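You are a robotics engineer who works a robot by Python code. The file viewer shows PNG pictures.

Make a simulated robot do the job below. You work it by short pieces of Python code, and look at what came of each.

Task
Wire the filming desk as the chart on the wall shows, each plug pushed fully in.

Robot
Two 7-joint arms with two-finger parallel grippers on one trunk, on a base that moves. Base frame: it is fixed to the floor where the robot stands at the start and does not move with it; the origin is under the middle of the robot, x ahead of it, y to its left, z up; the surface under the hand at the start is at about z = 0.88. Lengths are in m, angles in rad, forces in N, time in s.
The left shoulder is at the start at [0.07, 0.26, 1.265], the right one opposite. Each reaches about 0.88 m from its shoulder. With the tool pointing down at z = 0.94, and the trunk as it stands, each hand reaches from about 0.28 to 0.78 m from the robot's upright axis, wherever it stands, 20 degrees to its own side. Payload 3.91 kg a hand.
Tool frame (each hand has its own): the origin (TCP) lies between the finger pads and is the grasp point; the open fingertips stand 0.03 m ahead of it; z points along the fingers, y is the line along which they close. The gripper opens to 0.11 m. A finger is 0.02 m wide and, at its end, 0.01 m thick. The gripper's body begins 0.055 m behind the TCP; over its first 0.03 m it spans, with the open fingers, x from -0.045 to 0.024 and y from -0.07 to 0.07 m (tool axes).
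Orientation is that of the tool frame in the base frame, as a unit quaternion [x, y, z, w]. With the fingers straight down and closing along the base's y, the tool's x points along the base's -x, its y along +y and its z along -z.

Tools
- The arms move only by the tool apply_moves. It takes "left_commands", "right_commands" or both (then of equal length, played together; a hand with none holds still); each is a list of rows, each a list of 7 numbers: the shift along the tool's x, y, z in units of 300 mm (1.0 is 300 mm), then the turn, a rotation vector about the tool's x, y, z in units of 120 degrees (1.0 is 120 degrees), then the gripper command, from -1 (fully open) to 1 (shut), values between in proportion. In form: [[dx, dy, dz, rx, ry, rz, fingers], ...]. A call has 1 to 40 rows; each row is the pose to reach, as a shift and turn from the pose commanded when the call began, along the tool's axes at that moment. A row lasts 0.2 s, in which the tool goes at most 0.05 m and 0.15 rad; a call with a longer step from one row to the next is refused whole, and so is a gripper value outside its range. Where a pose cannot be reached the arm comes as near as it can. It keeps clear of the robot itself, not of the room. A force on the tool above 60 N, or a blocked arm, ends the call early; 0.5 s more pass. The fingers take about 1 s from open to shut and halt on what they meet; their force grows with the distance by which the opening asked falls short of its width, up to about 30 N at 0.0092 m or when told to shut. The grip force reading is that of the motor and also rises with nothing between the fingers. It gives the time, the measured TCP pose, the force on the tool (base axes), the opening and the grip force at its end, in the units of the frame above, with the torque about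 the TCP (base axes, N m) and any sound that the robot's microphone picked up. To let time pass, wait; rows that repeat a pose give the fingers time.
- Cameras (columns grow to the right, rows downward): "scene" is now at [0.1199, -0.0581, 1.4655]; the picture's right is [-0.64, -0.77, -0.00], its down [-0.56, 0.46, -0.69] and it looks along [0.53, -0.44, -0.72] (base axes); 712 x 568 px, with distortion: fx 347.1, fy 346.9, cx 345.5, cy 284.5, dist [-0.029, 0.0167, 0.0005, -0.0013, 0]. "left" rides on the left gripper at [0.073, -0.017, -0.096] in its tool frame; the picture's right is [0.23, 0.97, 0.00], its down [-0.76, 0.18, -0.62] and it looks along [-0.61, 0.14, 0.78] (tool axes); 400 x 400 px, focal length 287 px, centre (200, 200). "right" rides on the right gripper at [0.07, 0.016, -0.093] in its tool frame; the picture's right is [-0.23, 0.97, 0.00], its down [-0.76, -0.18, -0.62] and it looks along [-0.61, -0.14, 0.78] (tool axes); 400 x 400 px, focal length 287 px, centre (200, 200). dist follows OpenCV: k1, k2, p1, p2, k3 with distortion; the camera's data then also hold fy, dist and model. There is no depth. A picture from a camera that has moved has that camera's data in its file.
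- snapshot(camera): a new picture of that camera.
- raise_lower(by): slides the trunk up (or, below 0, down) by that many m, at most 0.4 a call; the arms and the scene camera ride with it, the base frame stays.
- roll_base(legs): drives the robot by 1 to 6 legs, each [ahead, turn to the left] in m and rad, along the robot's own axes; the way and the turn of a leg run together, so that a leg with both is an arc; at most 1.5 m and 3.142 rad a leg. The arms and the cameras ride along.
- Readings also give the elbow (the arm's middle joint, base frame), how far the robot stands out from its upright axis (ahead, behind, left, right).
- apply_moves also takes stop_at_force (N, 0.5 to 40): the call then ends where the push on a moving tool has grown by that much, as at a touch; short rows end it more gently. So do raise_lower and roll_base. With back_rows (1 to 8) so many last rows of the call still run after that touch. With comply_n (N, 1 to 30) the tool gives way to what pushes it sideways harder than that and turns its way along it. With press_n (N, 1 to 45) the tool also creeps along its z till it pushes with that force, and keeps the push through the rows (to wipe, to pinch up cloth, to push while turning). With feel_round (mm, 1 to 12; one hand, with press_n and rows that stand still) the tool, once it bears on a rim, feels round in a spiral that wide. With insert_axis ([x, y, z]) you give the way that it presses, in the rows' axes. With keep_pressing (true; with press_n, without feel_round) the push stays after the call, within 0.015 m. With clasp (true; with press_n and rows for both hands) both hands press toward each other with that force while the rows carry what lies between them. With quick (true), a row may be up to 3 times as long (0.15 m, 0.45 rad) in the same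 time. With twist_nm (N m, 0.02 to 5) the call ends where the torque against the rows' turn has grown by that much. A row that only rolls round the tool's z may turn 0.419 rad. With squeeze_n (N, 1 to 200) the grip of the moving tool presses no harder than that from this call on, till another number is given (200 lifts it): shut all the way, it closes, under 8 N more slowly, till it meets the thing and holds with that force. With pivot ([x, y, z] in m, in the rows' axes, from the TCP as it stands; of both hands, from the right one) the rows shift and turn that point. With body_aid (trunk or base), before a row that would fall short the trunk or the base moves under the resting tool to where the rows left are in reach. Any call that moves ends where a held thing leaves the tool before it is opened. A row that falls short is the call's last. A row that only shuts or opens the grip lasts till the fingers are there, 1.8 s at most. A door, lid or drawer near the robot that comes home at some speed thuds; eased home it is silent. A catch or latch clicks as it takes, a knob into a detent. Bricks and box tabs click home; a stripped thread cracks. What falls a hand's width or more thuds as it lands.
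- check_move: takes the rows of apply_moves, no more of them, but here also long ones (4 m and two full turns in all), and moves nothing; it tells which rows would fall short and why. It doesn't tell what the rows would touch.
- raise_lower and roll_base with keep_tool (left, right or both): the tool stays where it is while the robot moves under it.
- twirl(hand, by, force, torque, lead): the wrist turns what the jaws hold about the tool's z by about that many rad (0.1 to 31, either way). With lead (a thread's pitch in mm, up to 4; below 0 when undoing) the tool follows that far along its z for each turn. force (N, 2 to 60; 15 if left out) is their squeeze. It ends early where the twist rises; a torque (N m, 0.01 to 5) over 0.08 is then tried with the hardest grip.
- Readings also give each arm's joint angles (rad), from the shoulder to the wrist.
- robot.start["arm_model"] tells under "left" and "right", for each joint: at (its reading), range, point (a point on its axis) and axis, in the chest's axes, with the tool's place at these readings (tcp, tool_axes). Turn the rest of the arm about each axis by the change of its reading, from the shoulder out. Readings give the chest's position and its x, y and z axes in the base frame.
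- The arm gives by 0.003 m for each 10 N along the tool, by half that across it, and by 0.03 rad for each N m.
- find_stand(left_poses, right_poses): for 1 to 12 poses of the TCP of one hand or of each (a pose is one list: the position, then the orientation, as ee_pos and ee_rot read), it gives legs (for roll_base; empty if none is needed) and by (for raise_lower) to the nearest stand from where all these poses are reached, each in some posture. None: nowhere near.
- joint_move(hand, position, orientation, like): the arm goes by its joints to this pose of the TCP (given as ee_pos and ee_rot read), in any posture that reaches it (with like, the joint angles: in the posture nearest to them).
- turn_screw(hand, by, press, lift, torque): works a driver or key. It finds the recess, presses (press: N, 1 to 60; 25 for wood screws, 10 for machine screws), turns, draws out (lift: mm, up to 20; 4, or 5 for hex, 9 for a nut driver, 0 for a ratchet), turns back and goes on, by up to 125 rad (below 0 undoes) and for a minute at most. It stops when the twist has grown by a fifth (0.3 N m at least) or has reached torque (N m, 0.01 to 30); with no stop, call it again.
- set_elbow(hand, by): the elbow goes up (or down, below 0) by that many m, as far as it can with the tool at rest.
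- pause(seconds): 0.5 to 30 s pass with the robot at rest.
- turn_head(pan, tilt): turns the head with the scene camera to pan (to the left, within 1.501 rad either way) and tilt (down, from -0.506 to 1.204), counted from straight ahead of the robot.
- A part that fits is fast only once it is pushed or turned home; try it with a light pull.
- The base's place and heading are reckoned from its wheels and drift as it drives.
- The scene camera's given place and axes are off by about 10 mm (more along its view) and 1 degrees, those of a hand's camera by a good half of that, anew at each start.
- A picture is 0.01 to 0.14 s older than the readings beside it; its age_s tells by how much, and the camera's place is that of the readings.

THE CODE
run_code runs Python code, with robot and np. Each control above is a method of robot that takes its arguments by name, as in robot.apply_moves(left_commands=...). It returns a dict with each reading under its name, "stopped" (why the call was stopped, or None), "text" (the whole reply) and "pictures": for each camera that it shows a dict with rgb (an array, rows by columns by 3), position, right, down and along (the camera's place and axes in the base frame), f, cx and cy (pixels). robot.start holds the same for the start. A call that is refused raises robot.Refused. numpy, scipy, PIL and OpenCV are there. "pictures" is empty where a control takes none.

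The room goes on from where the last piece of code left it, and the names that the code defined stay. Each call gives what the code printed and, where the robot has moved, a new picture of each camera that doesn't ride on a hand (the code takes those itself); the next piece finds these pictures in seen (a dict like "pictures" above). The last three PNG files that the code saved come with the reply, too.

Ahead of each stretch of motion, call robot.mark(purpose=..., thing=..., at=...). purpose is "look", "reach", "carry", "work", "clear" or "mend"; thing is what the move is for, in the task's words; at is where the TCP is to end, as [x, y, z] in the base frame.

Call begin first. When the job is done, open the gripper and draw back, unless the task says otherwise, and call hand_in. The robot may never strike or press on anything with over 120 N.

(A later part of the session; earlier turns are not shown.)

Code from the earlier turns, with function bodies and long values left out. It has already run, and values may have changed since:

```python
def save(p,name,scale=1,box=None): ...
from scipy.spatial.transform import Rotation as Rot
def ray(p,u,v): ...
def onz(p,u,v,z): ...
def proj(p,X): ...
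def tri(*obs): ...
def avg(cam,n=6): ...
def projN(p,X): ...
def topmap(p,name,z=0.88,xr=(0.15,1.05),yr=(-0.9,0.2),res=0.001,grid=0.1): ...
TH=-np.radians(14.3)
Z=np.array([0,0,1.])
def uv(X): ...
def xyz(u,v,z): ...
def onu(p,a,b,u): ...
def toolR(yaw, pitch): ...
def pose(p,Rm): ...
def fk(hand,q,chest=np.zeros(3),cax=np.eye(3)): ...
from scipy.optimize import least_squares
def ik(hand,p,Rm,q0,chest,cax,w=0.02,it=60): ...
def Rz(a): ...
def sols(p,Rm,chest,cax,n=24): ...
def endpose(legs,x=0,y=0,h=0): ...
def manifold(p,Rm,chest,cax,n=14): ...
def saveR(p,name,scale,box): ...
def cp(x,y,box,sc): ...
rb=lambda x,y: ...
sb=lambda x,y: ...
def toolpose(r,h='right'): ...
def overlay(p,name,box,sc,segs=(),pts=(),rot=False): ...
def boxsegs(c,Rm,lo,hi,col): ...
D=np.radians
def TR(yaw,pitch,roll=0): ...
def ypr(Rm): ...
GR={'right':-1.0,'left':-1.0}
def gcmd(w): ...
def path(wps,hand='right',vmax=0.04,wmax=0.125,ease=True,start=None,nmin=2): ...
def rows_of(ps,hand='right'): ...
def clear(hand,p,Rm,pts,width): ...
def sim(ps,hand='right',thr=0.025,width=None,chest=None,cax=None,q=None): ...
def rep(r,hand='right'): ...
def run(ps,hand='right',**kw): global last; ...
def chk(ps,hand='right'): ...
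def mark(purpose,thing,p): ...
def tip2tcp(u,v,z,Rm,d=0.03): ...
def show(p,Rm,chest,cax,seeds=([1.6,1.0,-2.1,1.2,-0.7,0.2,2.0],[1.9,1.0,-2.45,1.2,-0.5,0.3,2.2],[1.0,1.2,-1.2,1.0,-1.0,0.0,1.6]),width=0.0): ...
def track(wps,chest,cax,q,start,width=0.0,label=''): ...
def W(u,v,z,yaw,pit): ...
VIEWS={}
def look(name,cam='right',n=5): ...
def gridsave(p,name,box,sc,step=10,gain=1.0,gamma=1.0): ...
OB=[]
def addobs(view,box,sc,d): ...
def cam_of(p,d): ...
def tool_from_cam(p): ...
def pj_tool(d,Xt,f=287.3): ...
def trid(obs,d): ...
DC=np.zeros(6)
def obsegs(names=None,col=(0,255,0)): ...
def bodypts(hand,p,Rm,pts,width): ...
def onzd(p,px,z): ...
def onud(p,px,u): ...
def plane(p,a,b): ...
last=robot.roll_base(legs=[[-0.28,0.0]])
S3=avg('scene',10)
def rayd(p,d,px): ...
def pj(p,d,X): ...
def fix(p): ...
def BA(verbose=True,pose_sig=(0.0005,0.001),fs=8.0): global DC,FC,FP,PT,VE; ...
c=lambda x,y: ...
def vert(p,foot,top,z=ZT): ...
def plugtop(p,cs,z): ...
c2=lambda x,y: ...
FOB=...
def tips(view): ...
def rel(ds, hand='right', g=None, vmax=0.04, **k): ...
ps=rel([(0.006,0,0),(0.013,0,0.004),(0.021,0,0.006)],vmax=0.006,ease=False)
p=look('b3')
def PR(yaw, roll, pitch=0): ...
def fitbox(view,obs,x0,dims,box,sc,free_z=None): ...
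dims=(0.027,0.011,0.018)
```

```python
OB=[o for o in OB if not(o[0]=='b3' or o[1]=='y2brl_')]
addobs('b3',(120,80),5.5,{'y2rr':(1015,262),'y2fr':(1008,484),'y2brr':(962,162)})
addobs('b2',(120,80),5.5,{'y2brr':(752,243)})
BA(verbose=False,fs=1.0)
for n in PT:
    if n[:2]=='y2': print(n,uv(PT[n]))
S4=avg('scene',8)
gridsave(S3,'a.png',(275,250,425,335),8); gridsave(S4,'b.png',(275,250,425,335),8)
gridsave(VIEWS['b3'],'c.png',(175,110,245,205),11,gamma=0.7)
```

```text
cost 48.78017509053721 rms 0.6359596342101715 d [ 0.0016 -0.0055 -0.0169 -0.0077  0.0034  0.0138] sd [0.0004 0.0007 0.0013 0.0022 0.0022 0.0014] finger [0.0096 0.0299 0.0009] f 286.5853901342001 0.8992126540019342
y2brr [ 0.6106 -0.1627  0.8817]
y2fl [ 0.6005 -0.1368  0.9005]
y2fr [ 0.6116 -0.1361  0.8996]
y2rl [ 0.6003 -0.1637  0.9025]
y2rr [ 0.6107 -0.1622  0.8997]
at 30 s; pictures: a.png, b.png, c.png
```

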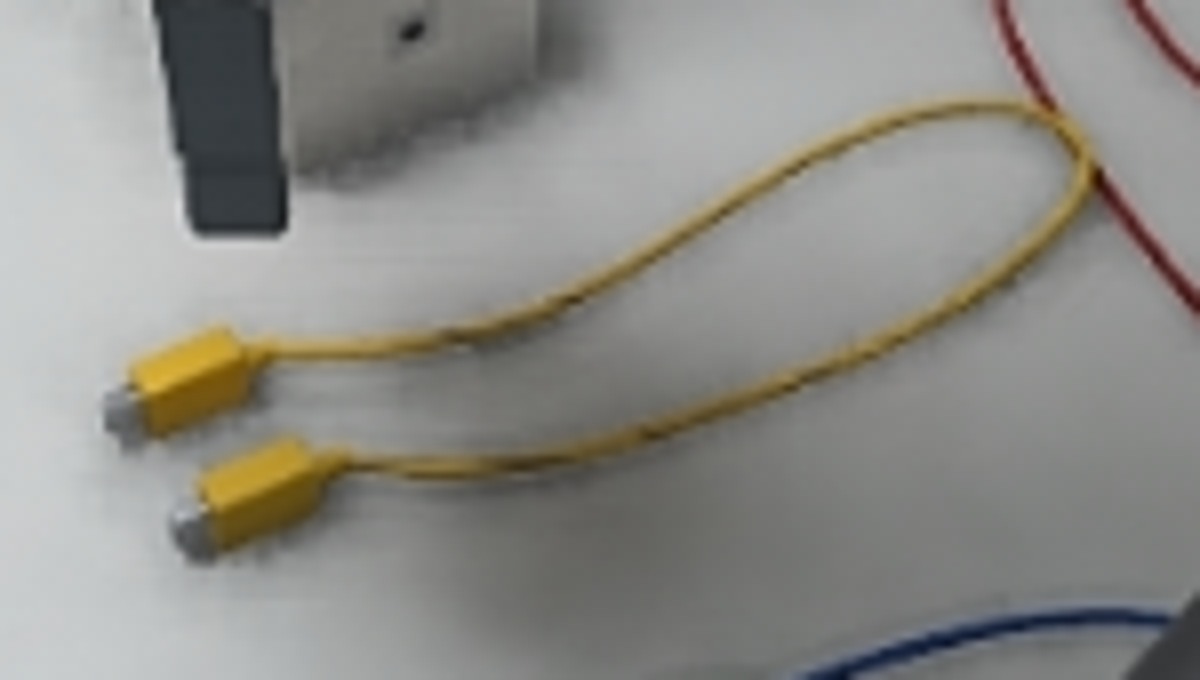

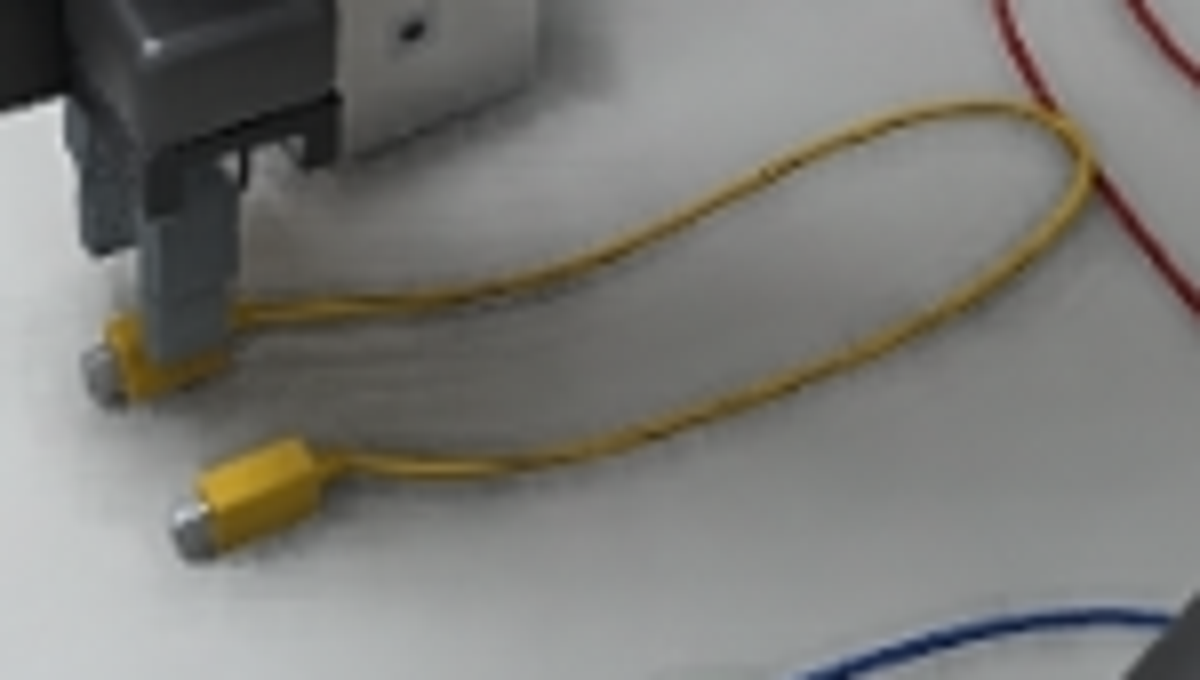

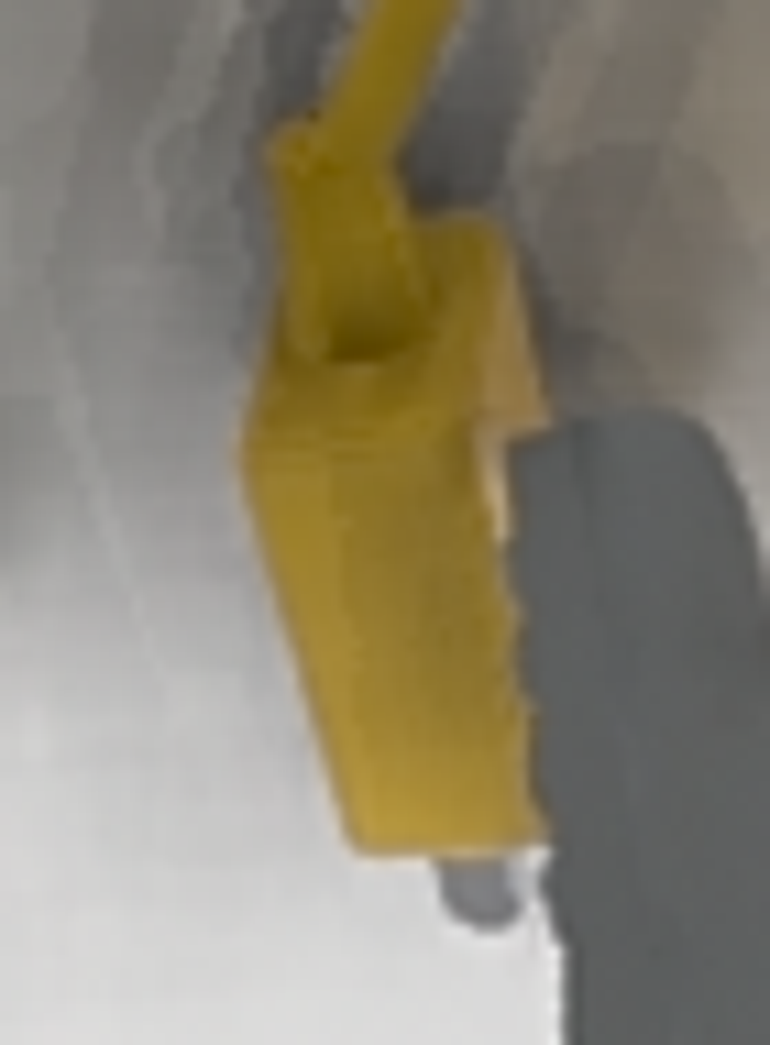

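```python
def tipnow(hand='right'):
    p,Rm=toolpose(last,hand); return uv(p+0.03*Rm[:,2])
ZT=0.8815
ps=path([W(0.664,-0.151,0.905,88.5,2),W(0.6465,-0.151,0.9045,88.5,0)],vmax=0.01,ease=False); sim(ps)
mark('mend','yellow cable plug (tip it flat to match the socket)',ps[-1][0]); run(ps)
p=look('b4'); gridsave(p,'a.png',(120,80,320,260),5.5,gamma=0.8); print(tips('b4'))
```

```text
sim rows 3 err 0.0003 q [-1.07  2.51  0.54  2.03 -0.77  0.08  1.56] elbow [ 0.591 -0.311  1.366] {}
t 31.5 stop: None | tcp [ 0.6487 -0.1521  0.9351] ypr [88.77  0.16  0.02] F [-0.2 -0.3  0.7] w 0.0305 gf 0.1 | q [-1.06  2.51  0.54  2.03 -0.77  0.08  1.56] elbow [ 0.59  -0.311  1.368] chest z 1.2373
    ["right joints allow a turn about the tool's z of: [1.396, -4.538]"]
[ 0.6462 -0.1513  0.9042]
at 32 s; pictures: scene, a.png
```

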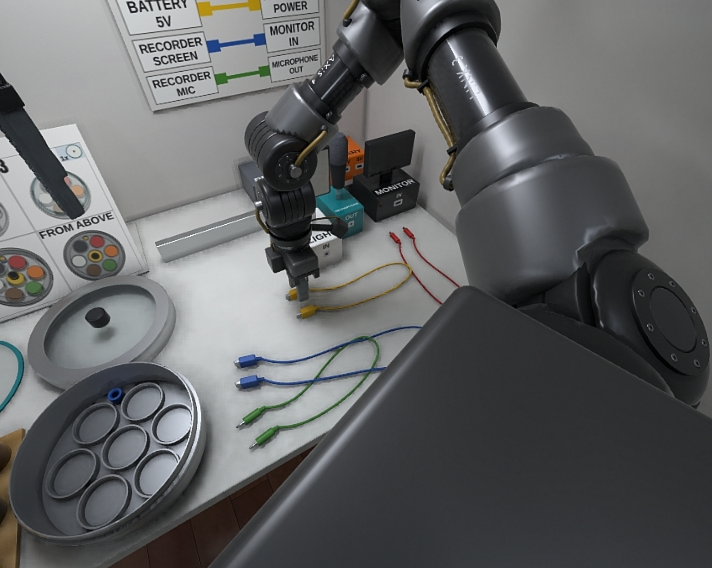

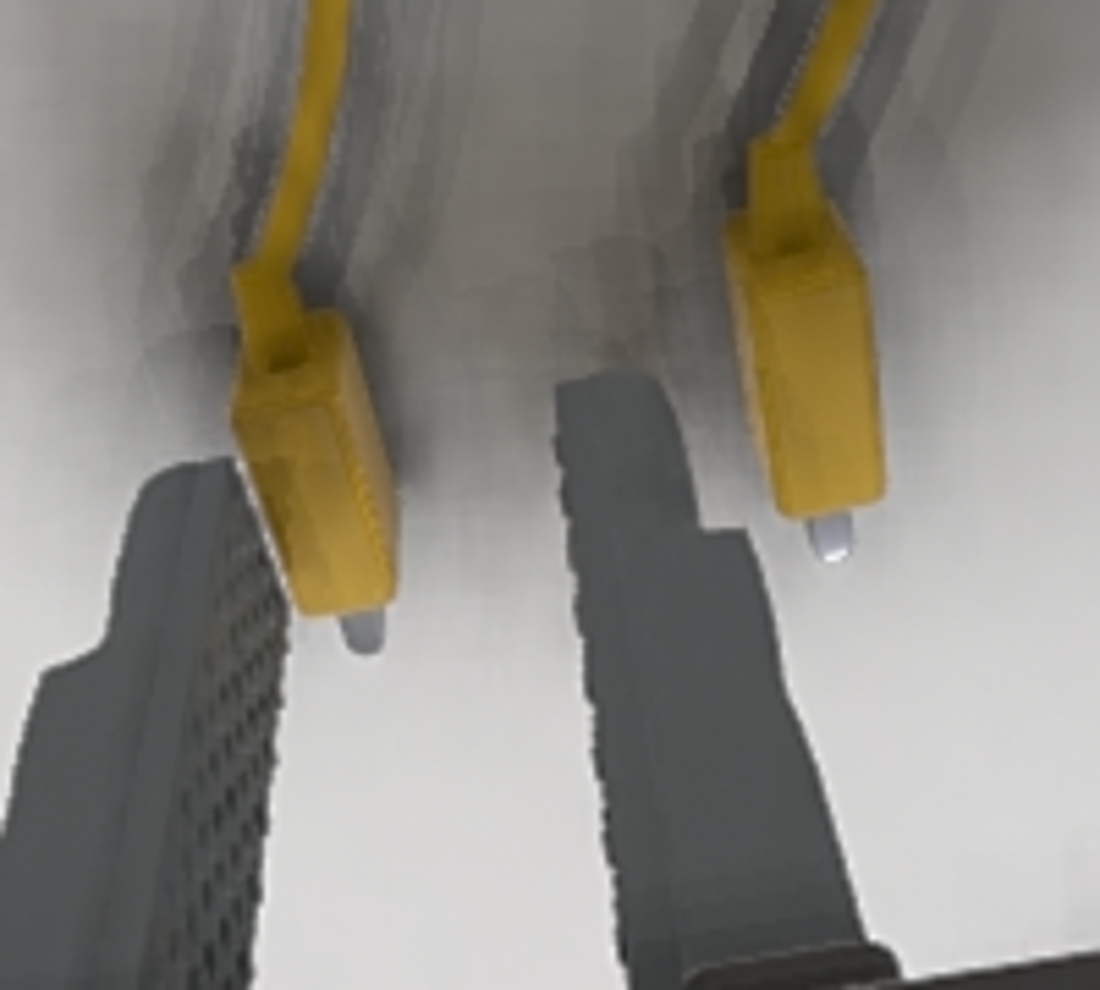

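```python
x=fitbox('b4',[((-1,-1,1),(231,418)),((-1,1,1),(336,398)),((1,1,1),(398,600)),((1,-1,1),(298,618)),((-1,1,-1),(342,307))],[0.657,-0.15,0.8905,89,0],dims,(120,80),5.5)
x2=fitbox('b4',[((-1,-1,1),(755,290)),((-1,1,1),(867,265)),((1,1,1),(888,498)),((1,-1,1),(780,520)),((-1,-1,-1),(724,216))],[0.605,-0.15,0.8905,89,0],dims,(120,80),5.5)
print(tips('b4'))
```

```text
[ 0.6576 -0.1488  0.8892 87.207   0.1055] [-0.3 -0.8 -0.1 -1.  -0.1  0.8  0.5  0.7  0.   0.5 -0.6]
[ 0.6048 -0.1487  0.8898 88.6824 -0.1697] [-0.4  0.2  0.5 -0.  -0.2  0.2  0.3  0.1 -0.2 -0.4 -0.3]
[ 0.6462 -0.1513  0.9042]
at 32 s; pictures: none, as the robot has not moved
```

```python
ps=rel([(-0.0022,0,-0.001),(-0.0022,0,-0.009)],vmax=0.0015,ease=False)
mark('work','yellow cable plug (tip it flat to match the socket)',ps[-1][0]); r=run(ps,stop_at_force=2.5)
p=look('b5'); gridsave(p,'a.png',(120,80,320,260),5.5,gamma=0.8); print(tips('b5'))
```

```text
t 33.4 stop: stopped in row 7 (right hand): the force on the tool changed by as much as was asked; the commanded pose now lies on the row's line, as far along as the tool got | tcp [ 0.6447 -0.1523  0.9302] ypr [88.77  0.16  0.02] F [-0.3  0.9  0.8] w 0.0305 gf 0.0 | q [-1.08  2.51  0.54  2.03 -0.76  0.07  1.56] elbow [ 0.593 -0.313  1.362] chest z 1.2373
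    ["right joints allow a turn about the tool's z of: [1.396, -4.538]", "stopped in row 7 (right hand): the force on the tool changed by as much as was asked; the commanded pose now lies on the row's line, as far along as the tool got"]
[ 0.6451 -0.1513  0.899 ]
at 33 s; pictures: scene, a.png
```

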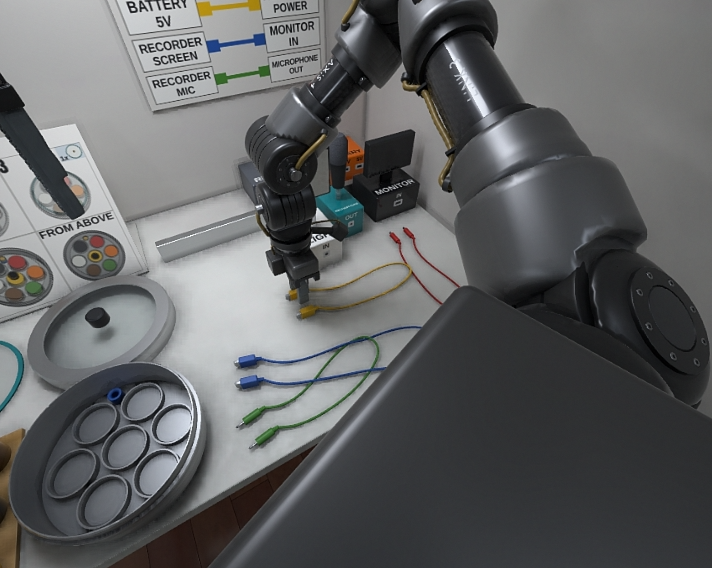

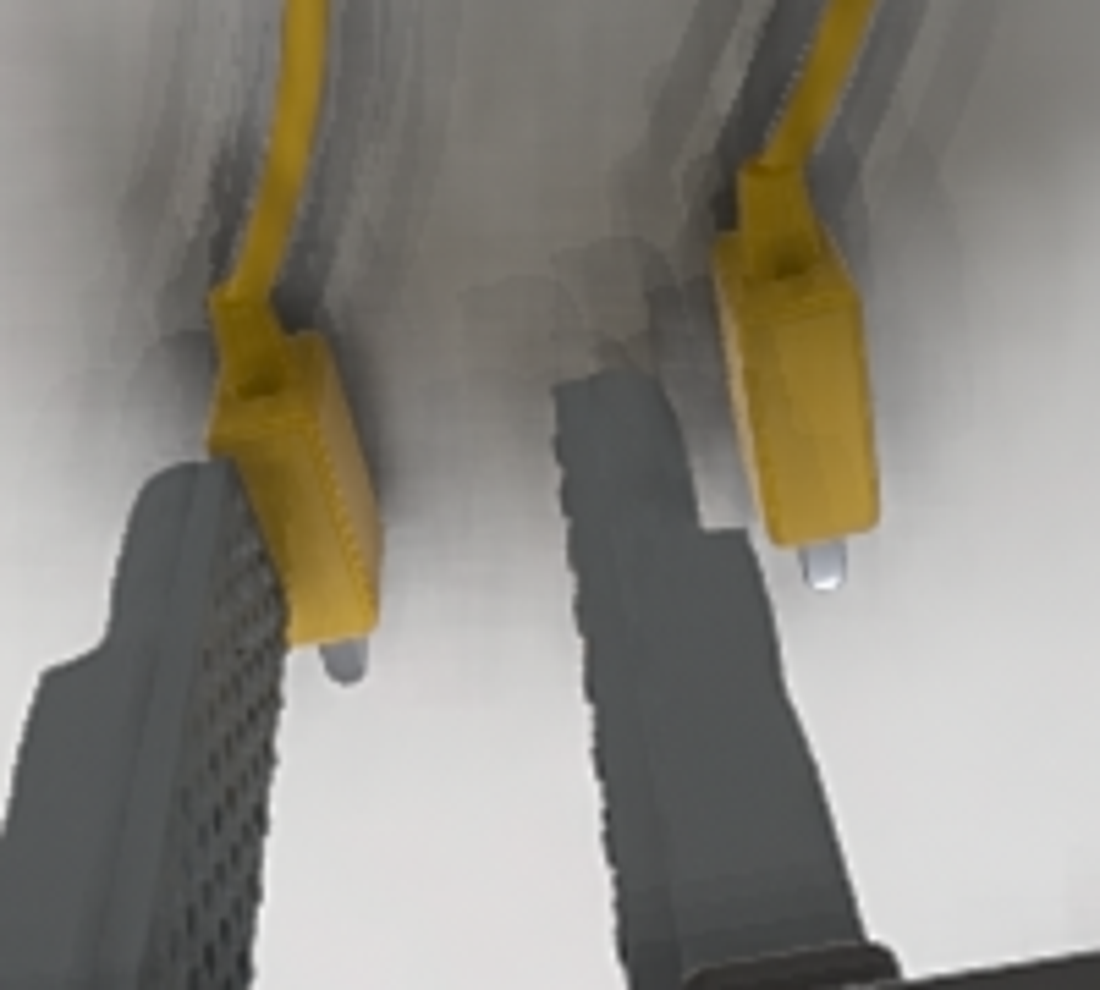

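```python
def tip_arc(side=1,yaw=None,H=0.018,a=0.002,pre=0.001,hand='right'):
    # side=+1: toward the tool's right (-y)
    p,Rm=toolpose(last,hand); d=-side*Rm[:,1].copy(); d[2]=0; d/=np.linalg.norm(d); ps=[]
    for th in (0,14,28,42,56,70):
        t=D(th); x=-a*np.cos(t)+H*np.sin(t)+a; z=a*np.sin(t)+H*np.cos(t)-H-pre
        ps.append((p+d*x+Z*z,Rm,GR[hand]))
    ps.append((p+d*(H+a+0.003)+Z*(-H+0.006),Rm,GR[hand]))
    return ps
ps=tip_arc(1); sim(ps)
mark('work','yellow cable plug (tip it flat to match the socket)',ps[-1][0]); r=run(ps,stop_at_force=12)
p=look('b6'); gridsave(p,'a.png',(120,80,320,260),5.5,gamma=0.8); print(tips('b6'))
```

```text
sim rows 7 err 0.0001 q [-1.12  2.52  0.53  1.93 -0.74  0.1   1.5 ] elbow [ 0.598 -0.305  1.352] {'fing-table': (0.009, 6)}
t 35.2 stop: None | tcp [ 0.6663 -0.1528  0.9187] ypr [88.77  0.14  0.18] F [-1.5 -0.8 -0.2] w 0.0305 gf 0.1 | q [-1.12  2.52  0.53  1.94 -0.74  0.11  1.51] elbow [ 0.596 -0.305  1.351] chest z 1.2373
    ["right joints allow a turn about the tool's z of: [1.396, -4.538]"]
[ 0.6675 -0.1522  0.8883]
at 35 s; pictures: scene, a.png
```

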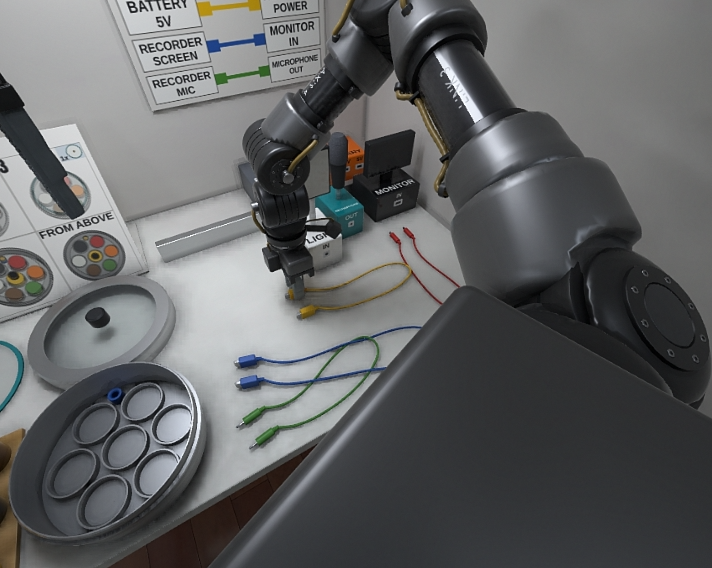

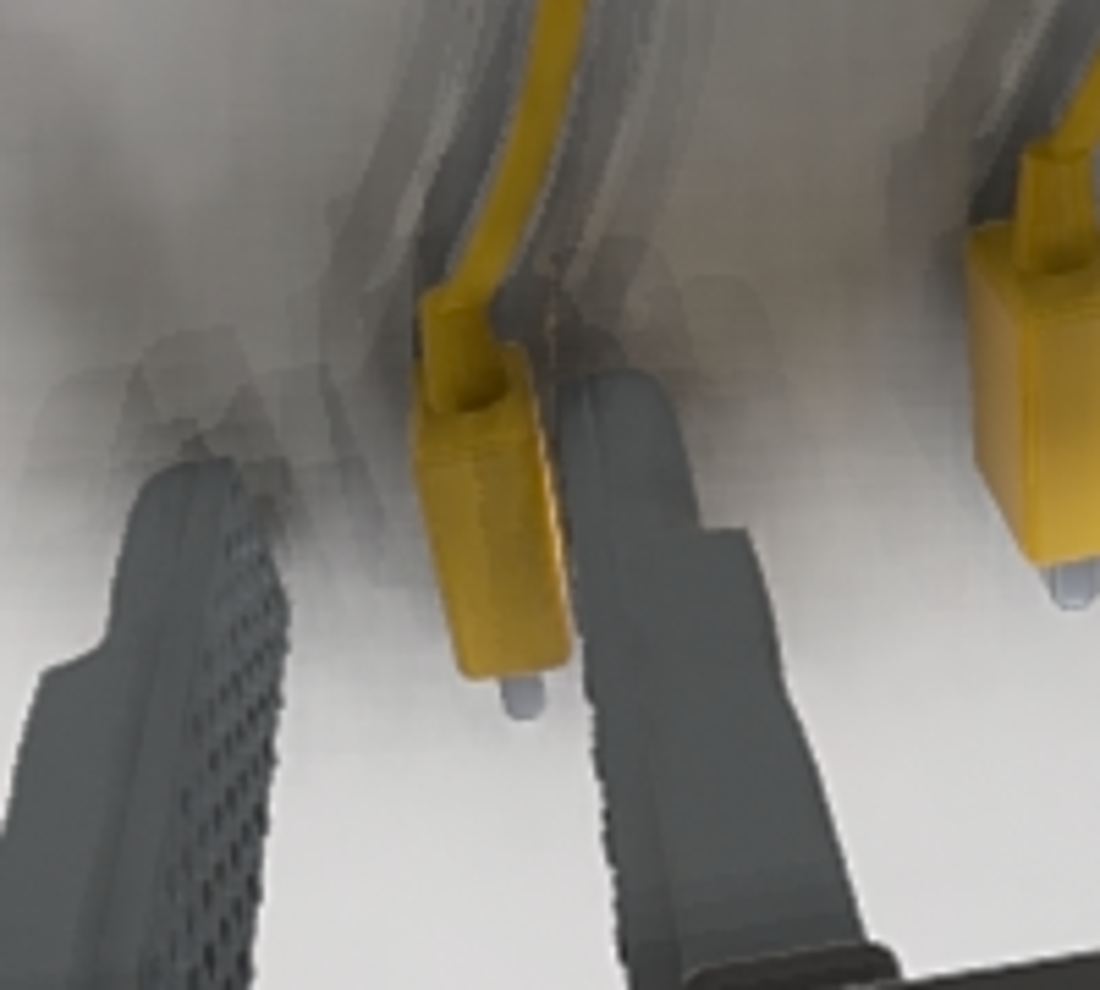

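```python
x=fitbox('b6',[((-1,-1,1),(411,462)),((-1,1,1),(525,445)),((1,1,1),(572,664)),((1,-1,1),(463,682)),((-1,1,-1),(523,340))],[0.66,-0.15,0.890,89,0],dims,(120,80),5.5)
def WR(u,v,z,yaw,pit,roll):
    Rm=TR(yaw,pit,roll); return (tip2tcp(u,v,z,Rm),Rm)
for roll in (60,-60):
  for (u,v,yw) in ((0.68,-0.12,89),(0.72,-0.09,60),(0.76,-0.08,30)):
    ps=path([WR(0.66,-0.15,0.9,89,0,0),WR(u,v,0.9,yw,0,roll)]); print(roll,u,v,uv(ps[-1][1][:,2])); sim(ps,width=0.011); chk(ps)
```

```text
[ 0.6603 -0.1491  0.8893 86.6821  2.1934] [-0.6 -0.4  0.4 -0.8 -0.   0.6  0.3  0.1  0.   0.7 -0.3]
60 0.68 -0.12 [-0.8659  0.0151 -0.5   ]
sim rows 10 err 0.1513 q [-1.13  2.55  0.33  1.6  -0.46  1.18  1.52] elbow [ 0.601 -0.299  1.348] {'fore-lightpanel': (0.007, 7), 'wrist-lightpanel': (-0.053, 9), 'flange-lightpanel': (-0.043, 9), 'body-table': (0.02, 9), 'cam-lightpanel': (-0.031, 7), 'cam-lightbase': (0.012, 9), 'fing-table': (0.008, 9)}
right hand would fall short: row 4, 5, 6, 7, 8, 9, 10 (row 4: joint 1, 2 at its end (1 is at the shoulder); short by 0.008 m and 0.14 rad; no clear posture reaches the last pose from here; it does with the base 0.2 m ahead and 0.0 to the left; it does with the tool turned by [-0.14, -0.506, 0.0] rad about the base axes; with body_aid the robot looks for a place from which the rows are in reach)
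60 0.72 -0.09 [-0.75   0.433 -0.5  ]
sim rows 11 err 0.1238 q [-1.13  2.55  0.28  1.47 -0.06  1.23  2.16] elbow [ 0.6   -0.306  1.344] {'fore-lightpanel': (-0.019, 9), 'wrist-lightpanel': (-0.051, 8), 'flange-lightpanel': (-0.041, 8), 'flange-lightbase': (0.012, 10), 'body-lightpanel': (0.024, 7), 'body-lightbase': (0.021, 9), 'body-table': (0.02, 10), 'cam-lightpanel': (-0.037, 9), 'cam-lightbase': (0.012, 10), 'fing-table': (0.008, 10)}
right hand would fall short: row 5, 6, 7, 8, 9, 10, 11 (row 5: joint 1, 2 at its end (1 is at the shoulder); short by 0.008 m and 0.122 rad; another posture of the arm reaches the last pose; with body_aid the robot looks for a place from which the rows are in reach)
60 0.76 -0.08 [-0.433  0.75  -0.5  ]
sim rows 13 err 0.1135 q [-1.13  2.38  0.27  1.52  0.28  0.98  2.7 ] elbow [ 0.592 -0.337  1.335] {'fore-lightpanel': (-0.033, 10), 'fore-mic': (0.018, 12), 'wrist-lightpanel': (-0.066, 9), 'wrist-mic': (0.01, 12), 'flange-lightpanel': (-0.056, 9), 'flange-lightbase': (-0.018, 12), 'flange-mic': (0.024, 12), 'body-lightpanel': (-0.001, 8), 'body-lightbase': (-0.01, 11), 'body-table': (0.02, 12), 'cam-lightpanel': (-0.022, 12), 'cam-lightbase': (0.012, 12), 'fing-table': (0.008, 12)}
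right hand would fall short: row 8, 9, 10, 11, 12, 13 (row 8: joint 1, 2 at its end (1 is at the shoulder); short by 0.011 m and 0.122 rad; another posture of the arm reaches the last pose; with body_aid the robot looks for a place from which the rows are in reach)
-60 0.68 -0.12 [ 0.8659 -0.0151 -0.5   ]
sim rows 10 err 0.0802 q [-1.13  2.55  0.13  2.41  0.12 -1.37  1.06] elbow [ 0.6   -0.305  1.345] {'body-table': (0.02, 9), 'fing-table': (0.008, 9)}
right hand would fall short: row 5, 6, 7, 8, 9, 10 (row 5: joint 1, 2 at its end (1 is at the shoulder); short by 0.005 m and 0.105 rad; another posture of the arm reaches the last pose; with body_aid the robot looks for a place from which the rows are in reach)
-60 0.72 -0.09 [ 0.75  -0.433 -0.5  ]
sim rows 11 err 0.1664 q [-1.13  2.55  0.65  2.19 -1.15 -0.76  2.25] elbow [ 0.601 -0.294  1.353] {'body-table': (0.02, 10), 'fing-table': (0.008, 10)}
right hand would fall short: row 4, 5, 6, 7, 8, 9, 10, 11 (row 4: joint 1, 2 at its end (1 is at the shoulder); short by 0.01 m and 0.122 rad; the last pose is in reach with the trunk moved by 0.05 m; with body_aid the robot looks for a place from which the rows are in reach)
-60 0.76 -0.08 [ 0.433 -0.75  -0.5  ]
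sim rows 13 err 0.2302 q [-1.13  2.55  0.79  2.13 -1.4  -0.46  2.72] elbow [ 0.6   -0.29   1.357] {'flange-tin': (-0.014, 12), 'body-tin': (0.008, 11), 'body-table': (0.02, 12), 'fing-table': (0.008, 12)}
right hand would fall short: row 3, 4, 5, 6, 7, 8, 9, 10, 11, 12, 13 (row 3: joint 1, 2 at its end (1 is at the shoulder); short by 0.005 m and 0.07 rad; the last pose is in reach with the trunk moved by 0.15 m; with body_aid the robot looks for a place from which the rows are in reach)
at 35 s; pictures: scene
```

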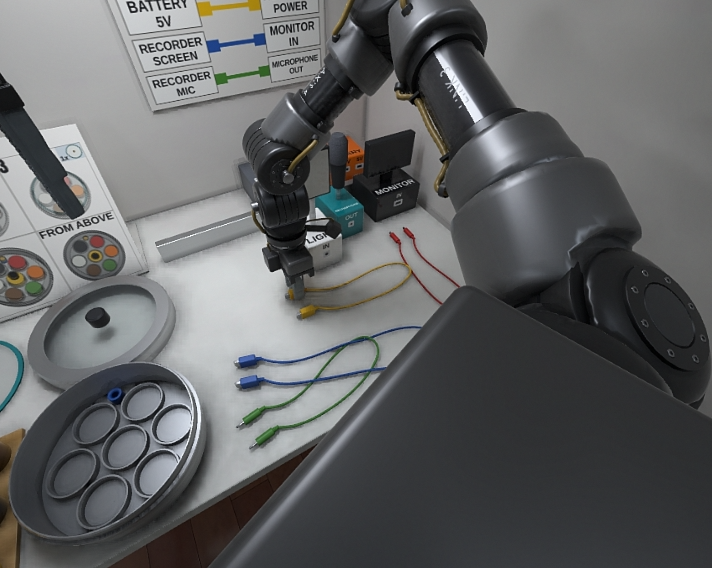

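```python
ps=rel([(-0.004,0,0.0125),(-0.013,0,0.0155),(-0.0225,0,0.0135)],vmax=0.012,ease=False); sim(ps)
mark('mend','yellow cable plug (tip it flat to match the socket)',ps[-1][0]); run(ps)
p=look('b7'); gridsave(p,'a.png',(120,80,320,260),5.5,gamma=0.8); print(tips('b7'))
```

```text
sim rows 3 err 0.0002 q [-1.07  2.51  0.53  2.04 -0.76  0.07  1.56] elbow [ 0.591 -0.312  1.365] {'fing-table': (0.02, 0)}
t 36.2 stop: None | tcp [ 0.6455 -0.1521  0.9304] ypr [88.77  0.16  0.02] F [0.2 0.1 0.2] w 0.0305 gf 0.1 | q [-1.08  2.51  0.53  2.04 -0.76  0.07  1.57] elbow [ 0.592 -0.31   1.361] chest z 1.2374
    ["right joints allow a turn about the tool's z of: [1.396, -4.538]"]
[ 0.6433 -0.1511  0.9002]
at 36 s; pictures: scene, a.png
```

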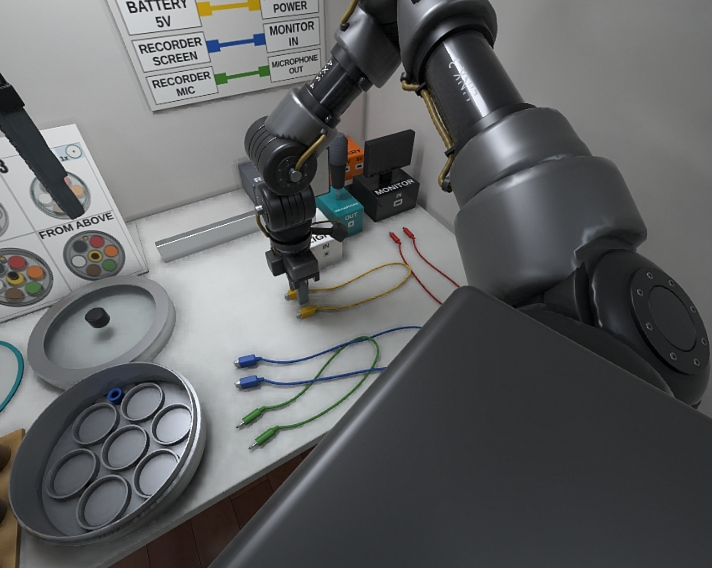

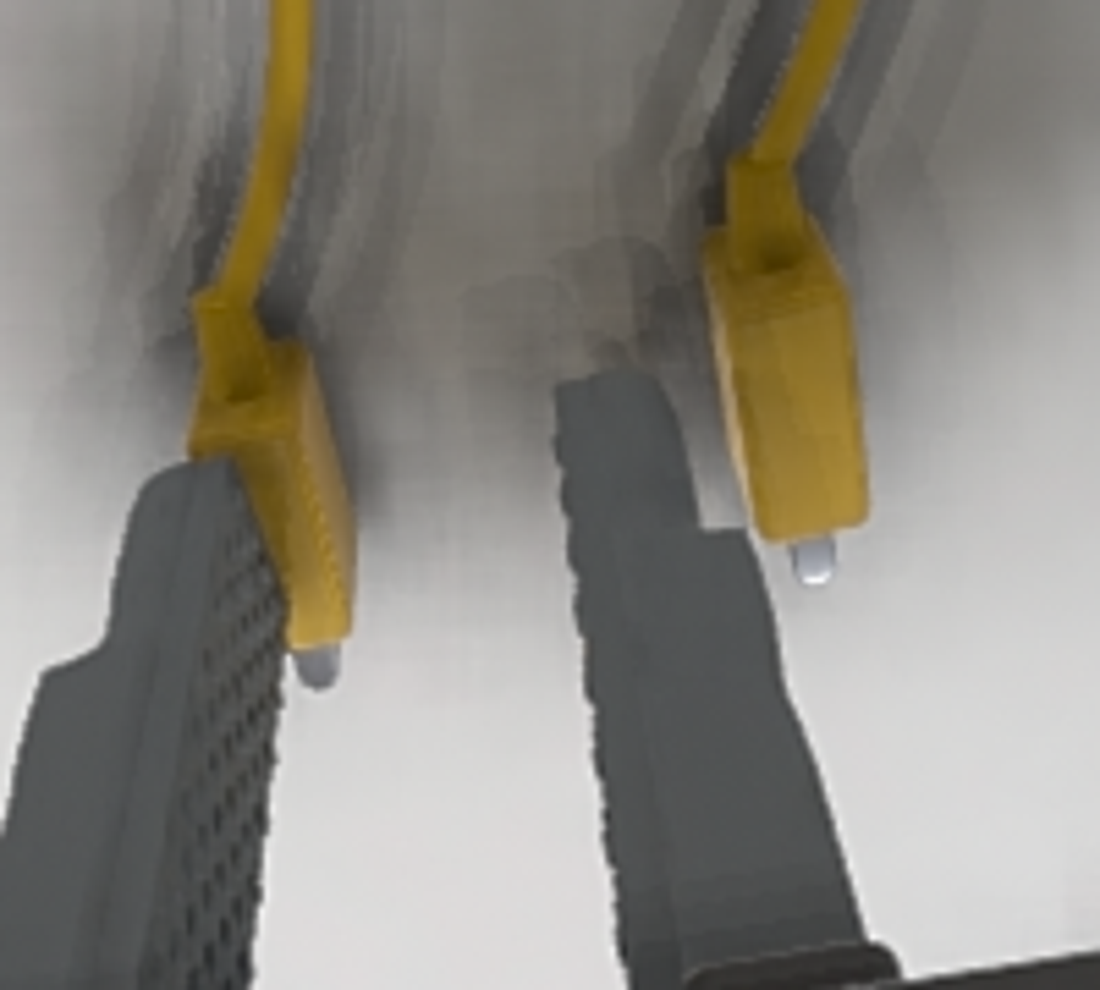

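```python
p,Rm=toolpose(last); g=GR['right']
ps=[(p+xyz(a,0,b),Rm,g) for a,b in ((0,-0.002),(0.001,-0.0028),(0.004,-0.0025),(0.008,-0.0028),(0.0115,-0.0038))]
mark('work','yellow cable plug (tip it flat to match the socket)',ps[-1][0]); r=run(ps,stop_at_force=15)
p=look('b8'); gridsave(p,'a.png',(120,0,400,260),4,gamma=0.8); print(tips('b8'))
S5=avg('scene',6); gridsave(S5,'b.png',(275,250,425,335),8)
```

```text
t 37.8 stop: None | tcp [ 0.6581 -0.1531  0.9292] ypr [88.61  0.37 -0.28] F [1.8 0.6 4.5] w 0.0304 gf 0.9 | q [-1.08  2.52  0.53  1.99 -0.75  0.09  1.53] elbow [ 0.592 -0.308  1.363] chest z 1.2373
    ["right joints allow a turn about the tool's z of: [1.396, -4.538]"]
[ 0.6574 -0.1506  0.8998]
at 38 s; pictures: scene, a.png, b.png
```

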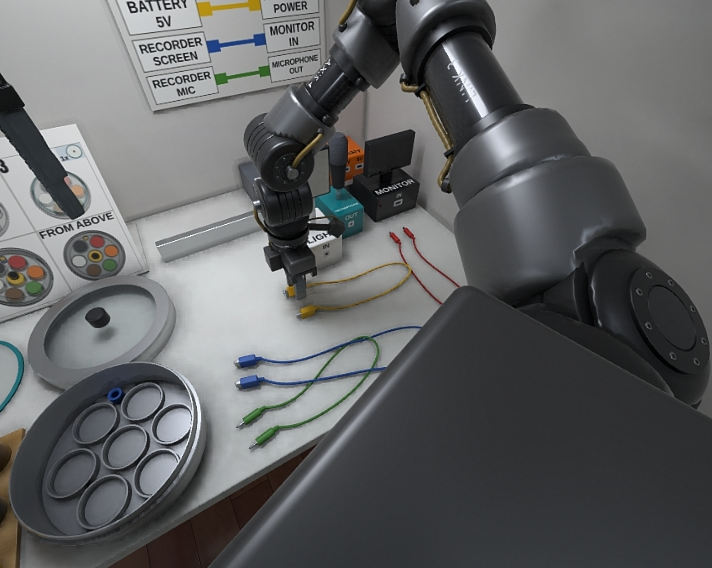

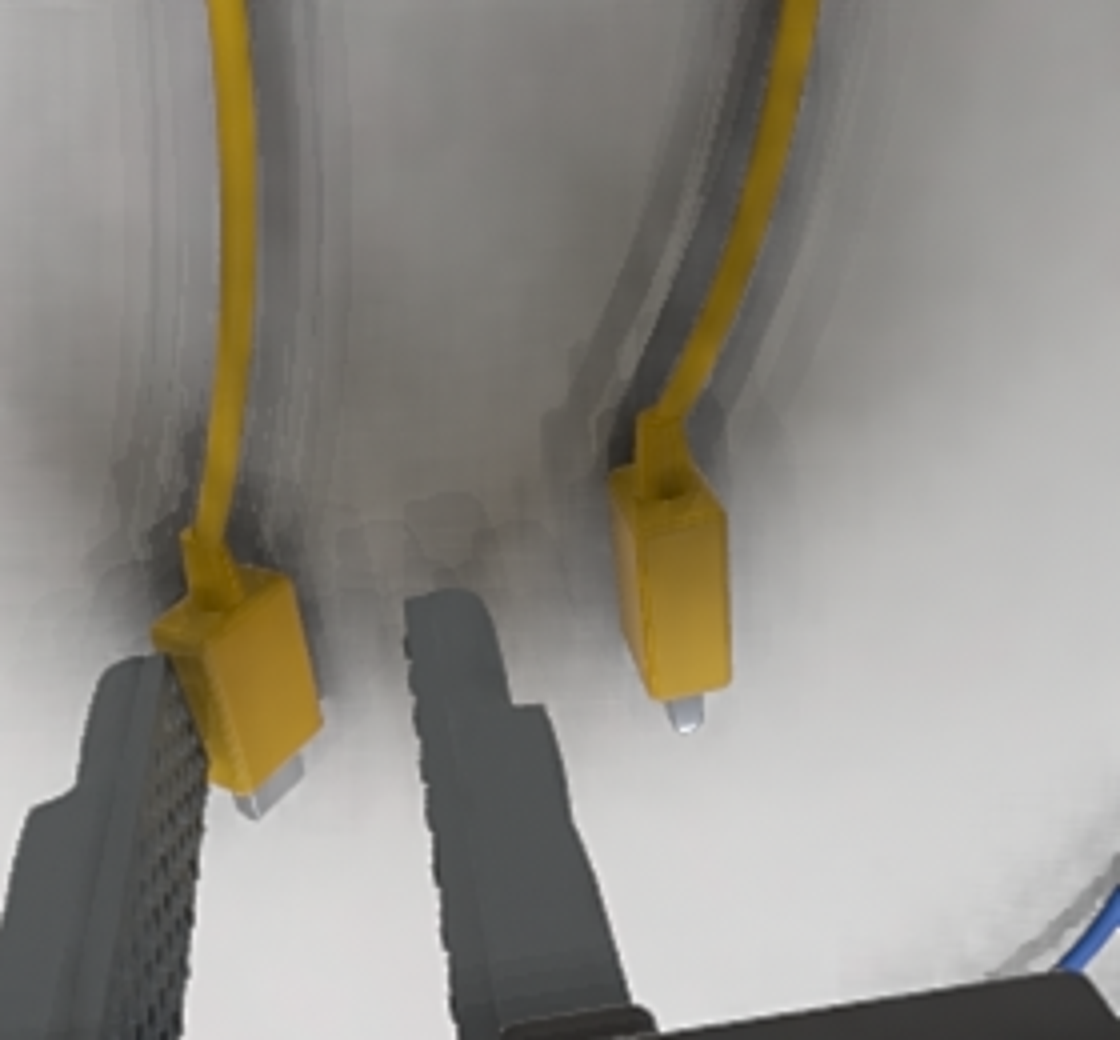

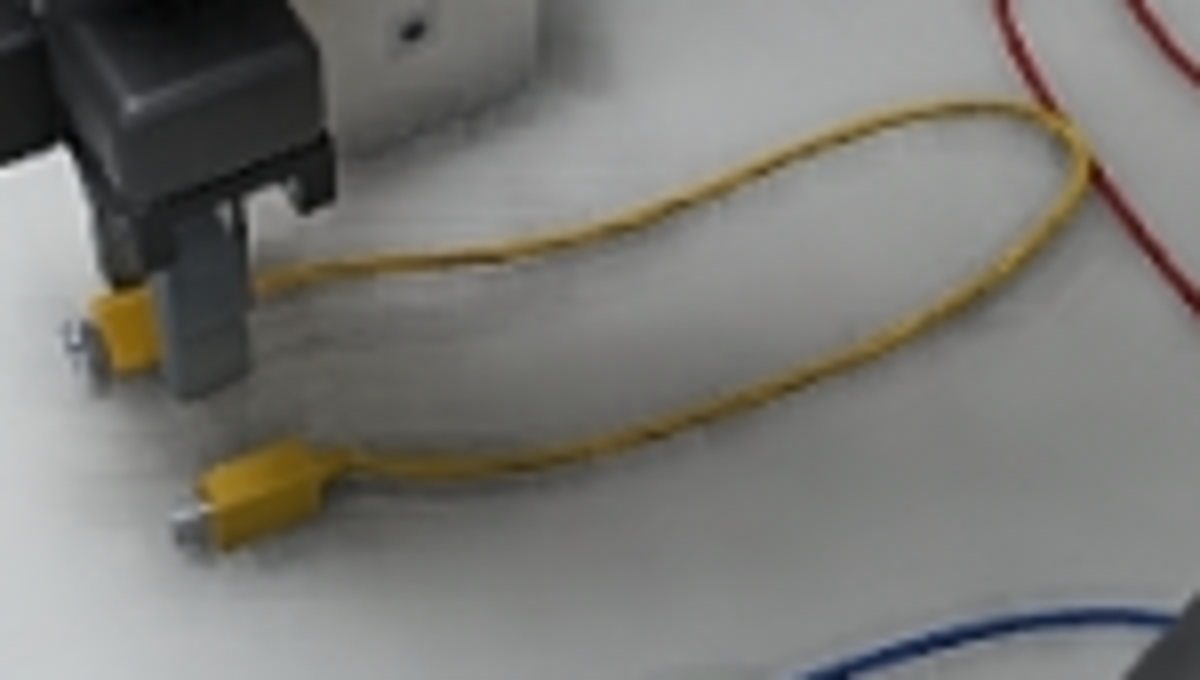

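```python
gridsave(VIEWS['b8'],'a.png',(145,125,235,215),12,gamma=0.7)
x=fitbox('b8',[((-1,-1,1),(151,630)),((-1,1,1),(200,648)),((1,1,1),(248,796)),((1,1,-1),(325,720)),((-1,1,-1),(288,572))],[0.668,-0.15,0.8915,88,42],dims,(120,0),4)
c=xyz(*x[:3]);Rm=PR(x[3],x[4])
for n,s in (('A',(0,-1,1)),('B',(0,1,1)),('C',(0,1,-1)),('P',(0,-1,-1))): print(n,uv(c+Rm@(np.array(s)*np.array(dims)/2)))
print(tips('b8'))
```

```text
[ 0.6676 -0.1476  0.89   87.5033 39.1816] [-1.3 -0.6  0.4 -1.4  1.1 -0.1  0.4  1.7 -0.5  0.8 -0.7]
A [ 0.6775 -0.148   0.8935]
B [ 0.669  -0.1476  0.9005]
C [ 0.6577 -0.1471  0.8865]
P [ 0.6662 -0.1475  0.8796]
[ 0.6574 -0.1506  0.8998]
at 38 s; pictures: a.png
```

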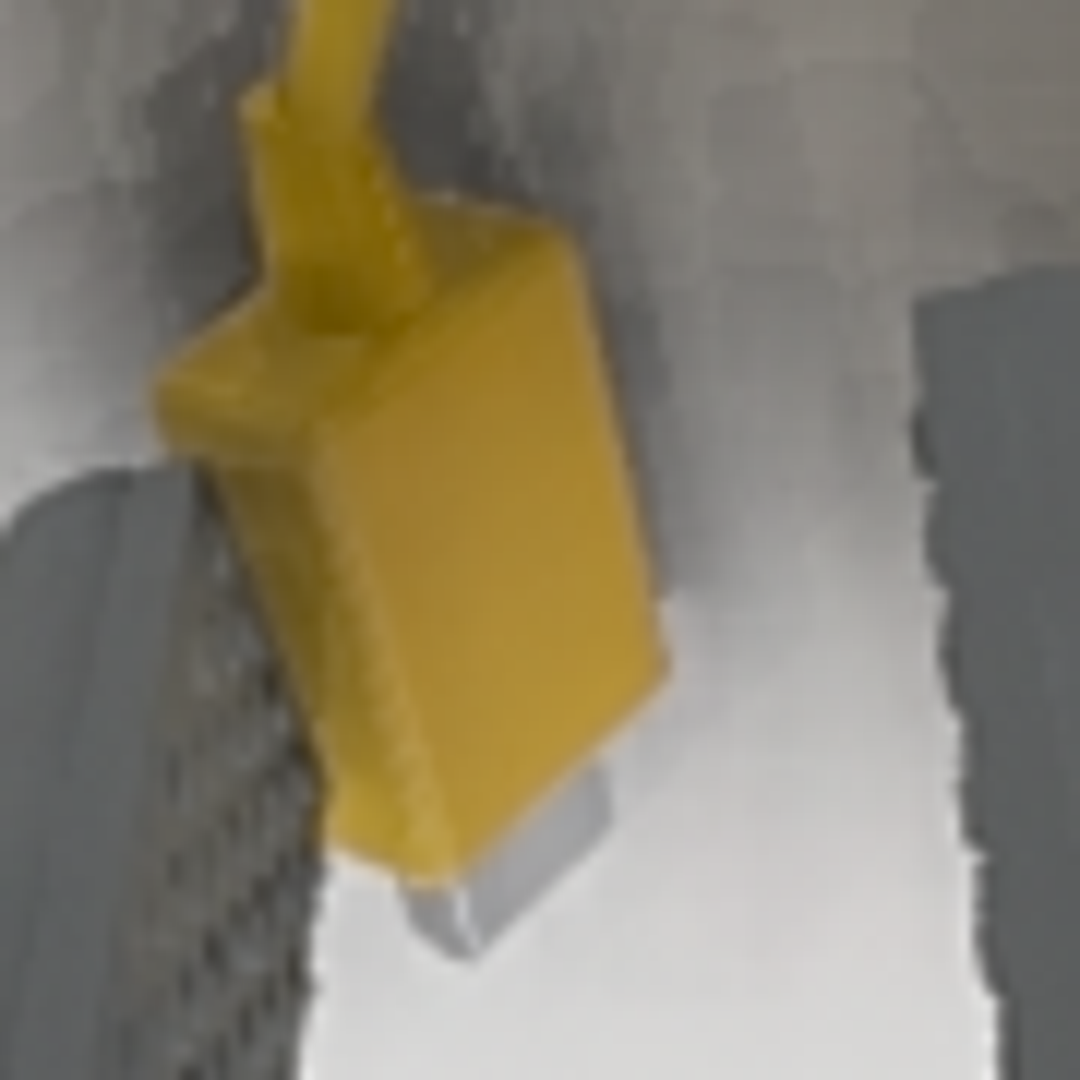

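```python
def Qarc(th,a=0.0055,H=0.018):
    t=D(th); return np.array([H*np.sin(t)-a*np.cos(t),H*np.cos(t)+a*np.sin(t)])
p,Rm=toolpose(last); E0=p+Rm@np.array([0,-0.0305/2,0.03]); f=-Rm[:,0]; d=-Rm[:,1].copy(); d[2]=0; d/=np.linalg.norm(d)
gw=0.021; ps=[(p,Rm,gcmd(gw))]
for th,ro in ((32,-2),(40,-5),(48,-8),(56,-11),(63,-12),(70,-12),(76,-12),(79,-12)):
    dq=Qarc(th)-Qarc(39); Rn=Rot.from_rotvec(f*D(ro)).as_matrix()@Rm
    ps.append((E0+d*dq[0]+Z*dq[1]-Rn@np.array([0,-gw/2,0.03]),Rn,gcmd(gw)))
sim(ps); chk(ps); print(uv(ps[-1][0]),uv(ps[-1][1][:,2]))
```

```text
sim rows 9 err 0.0002 q [-1.11  2.51  0.52  2.08 -0.73 -0.22  1.59] elbow [ 0.596 -0.309  1.353] {'fing-table': (0.005, 8)}
every row is in reach
[ 0.6664 -0.1533  0.9177] [ 0.2127  0.0011 -0.9771]
at 38 s; pictures: scene
```

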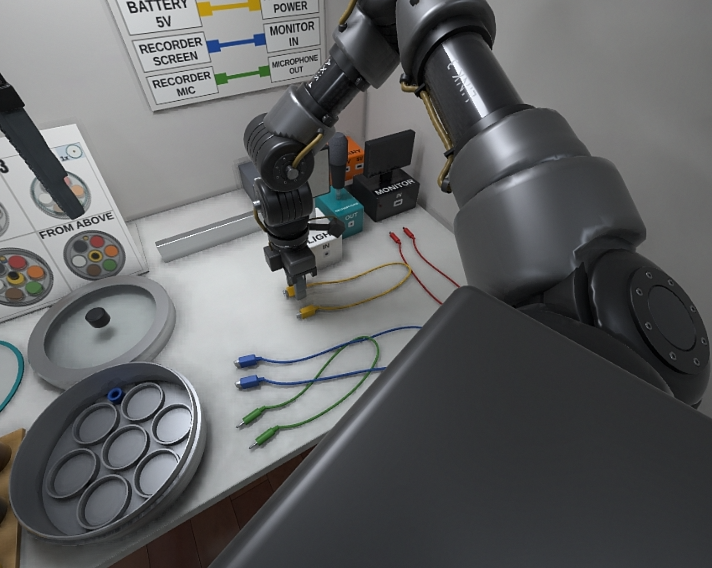

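```python
mark('work','yellow cable plug (tip it flat to match the socket)',ps[-1][0]); r=run(ps,stop_at_force=16)
p=look('b9'); gridsave(p,'a.png',(120,0,400,260),4,gamma=0.8); print(tips('b9'))
S5=avg('scene',6); gridsave(S5,'b.png',(275,250,425,335),8)
```

```text
t 40.9 stop: None | tcp [ 0.6662 -0.153   0.9148] ypr [ 88.37  -0.08 -11.73] F [-0.2  1.2 -0.1] w 0.0208 gf 0.0 | q [-1.12  2.52  0.52  2.08 -0.73 -0.21  1.6 ] elbow [ 0.597 -0.305  1.354] chest z 1.2373
    ["right joints allow a turn about the tool's z of: [1.396, -4.538]"]
[ 0.6709 -0.1516  0.8859]
at 41 s; pictures: scene, a.png, b.png
```

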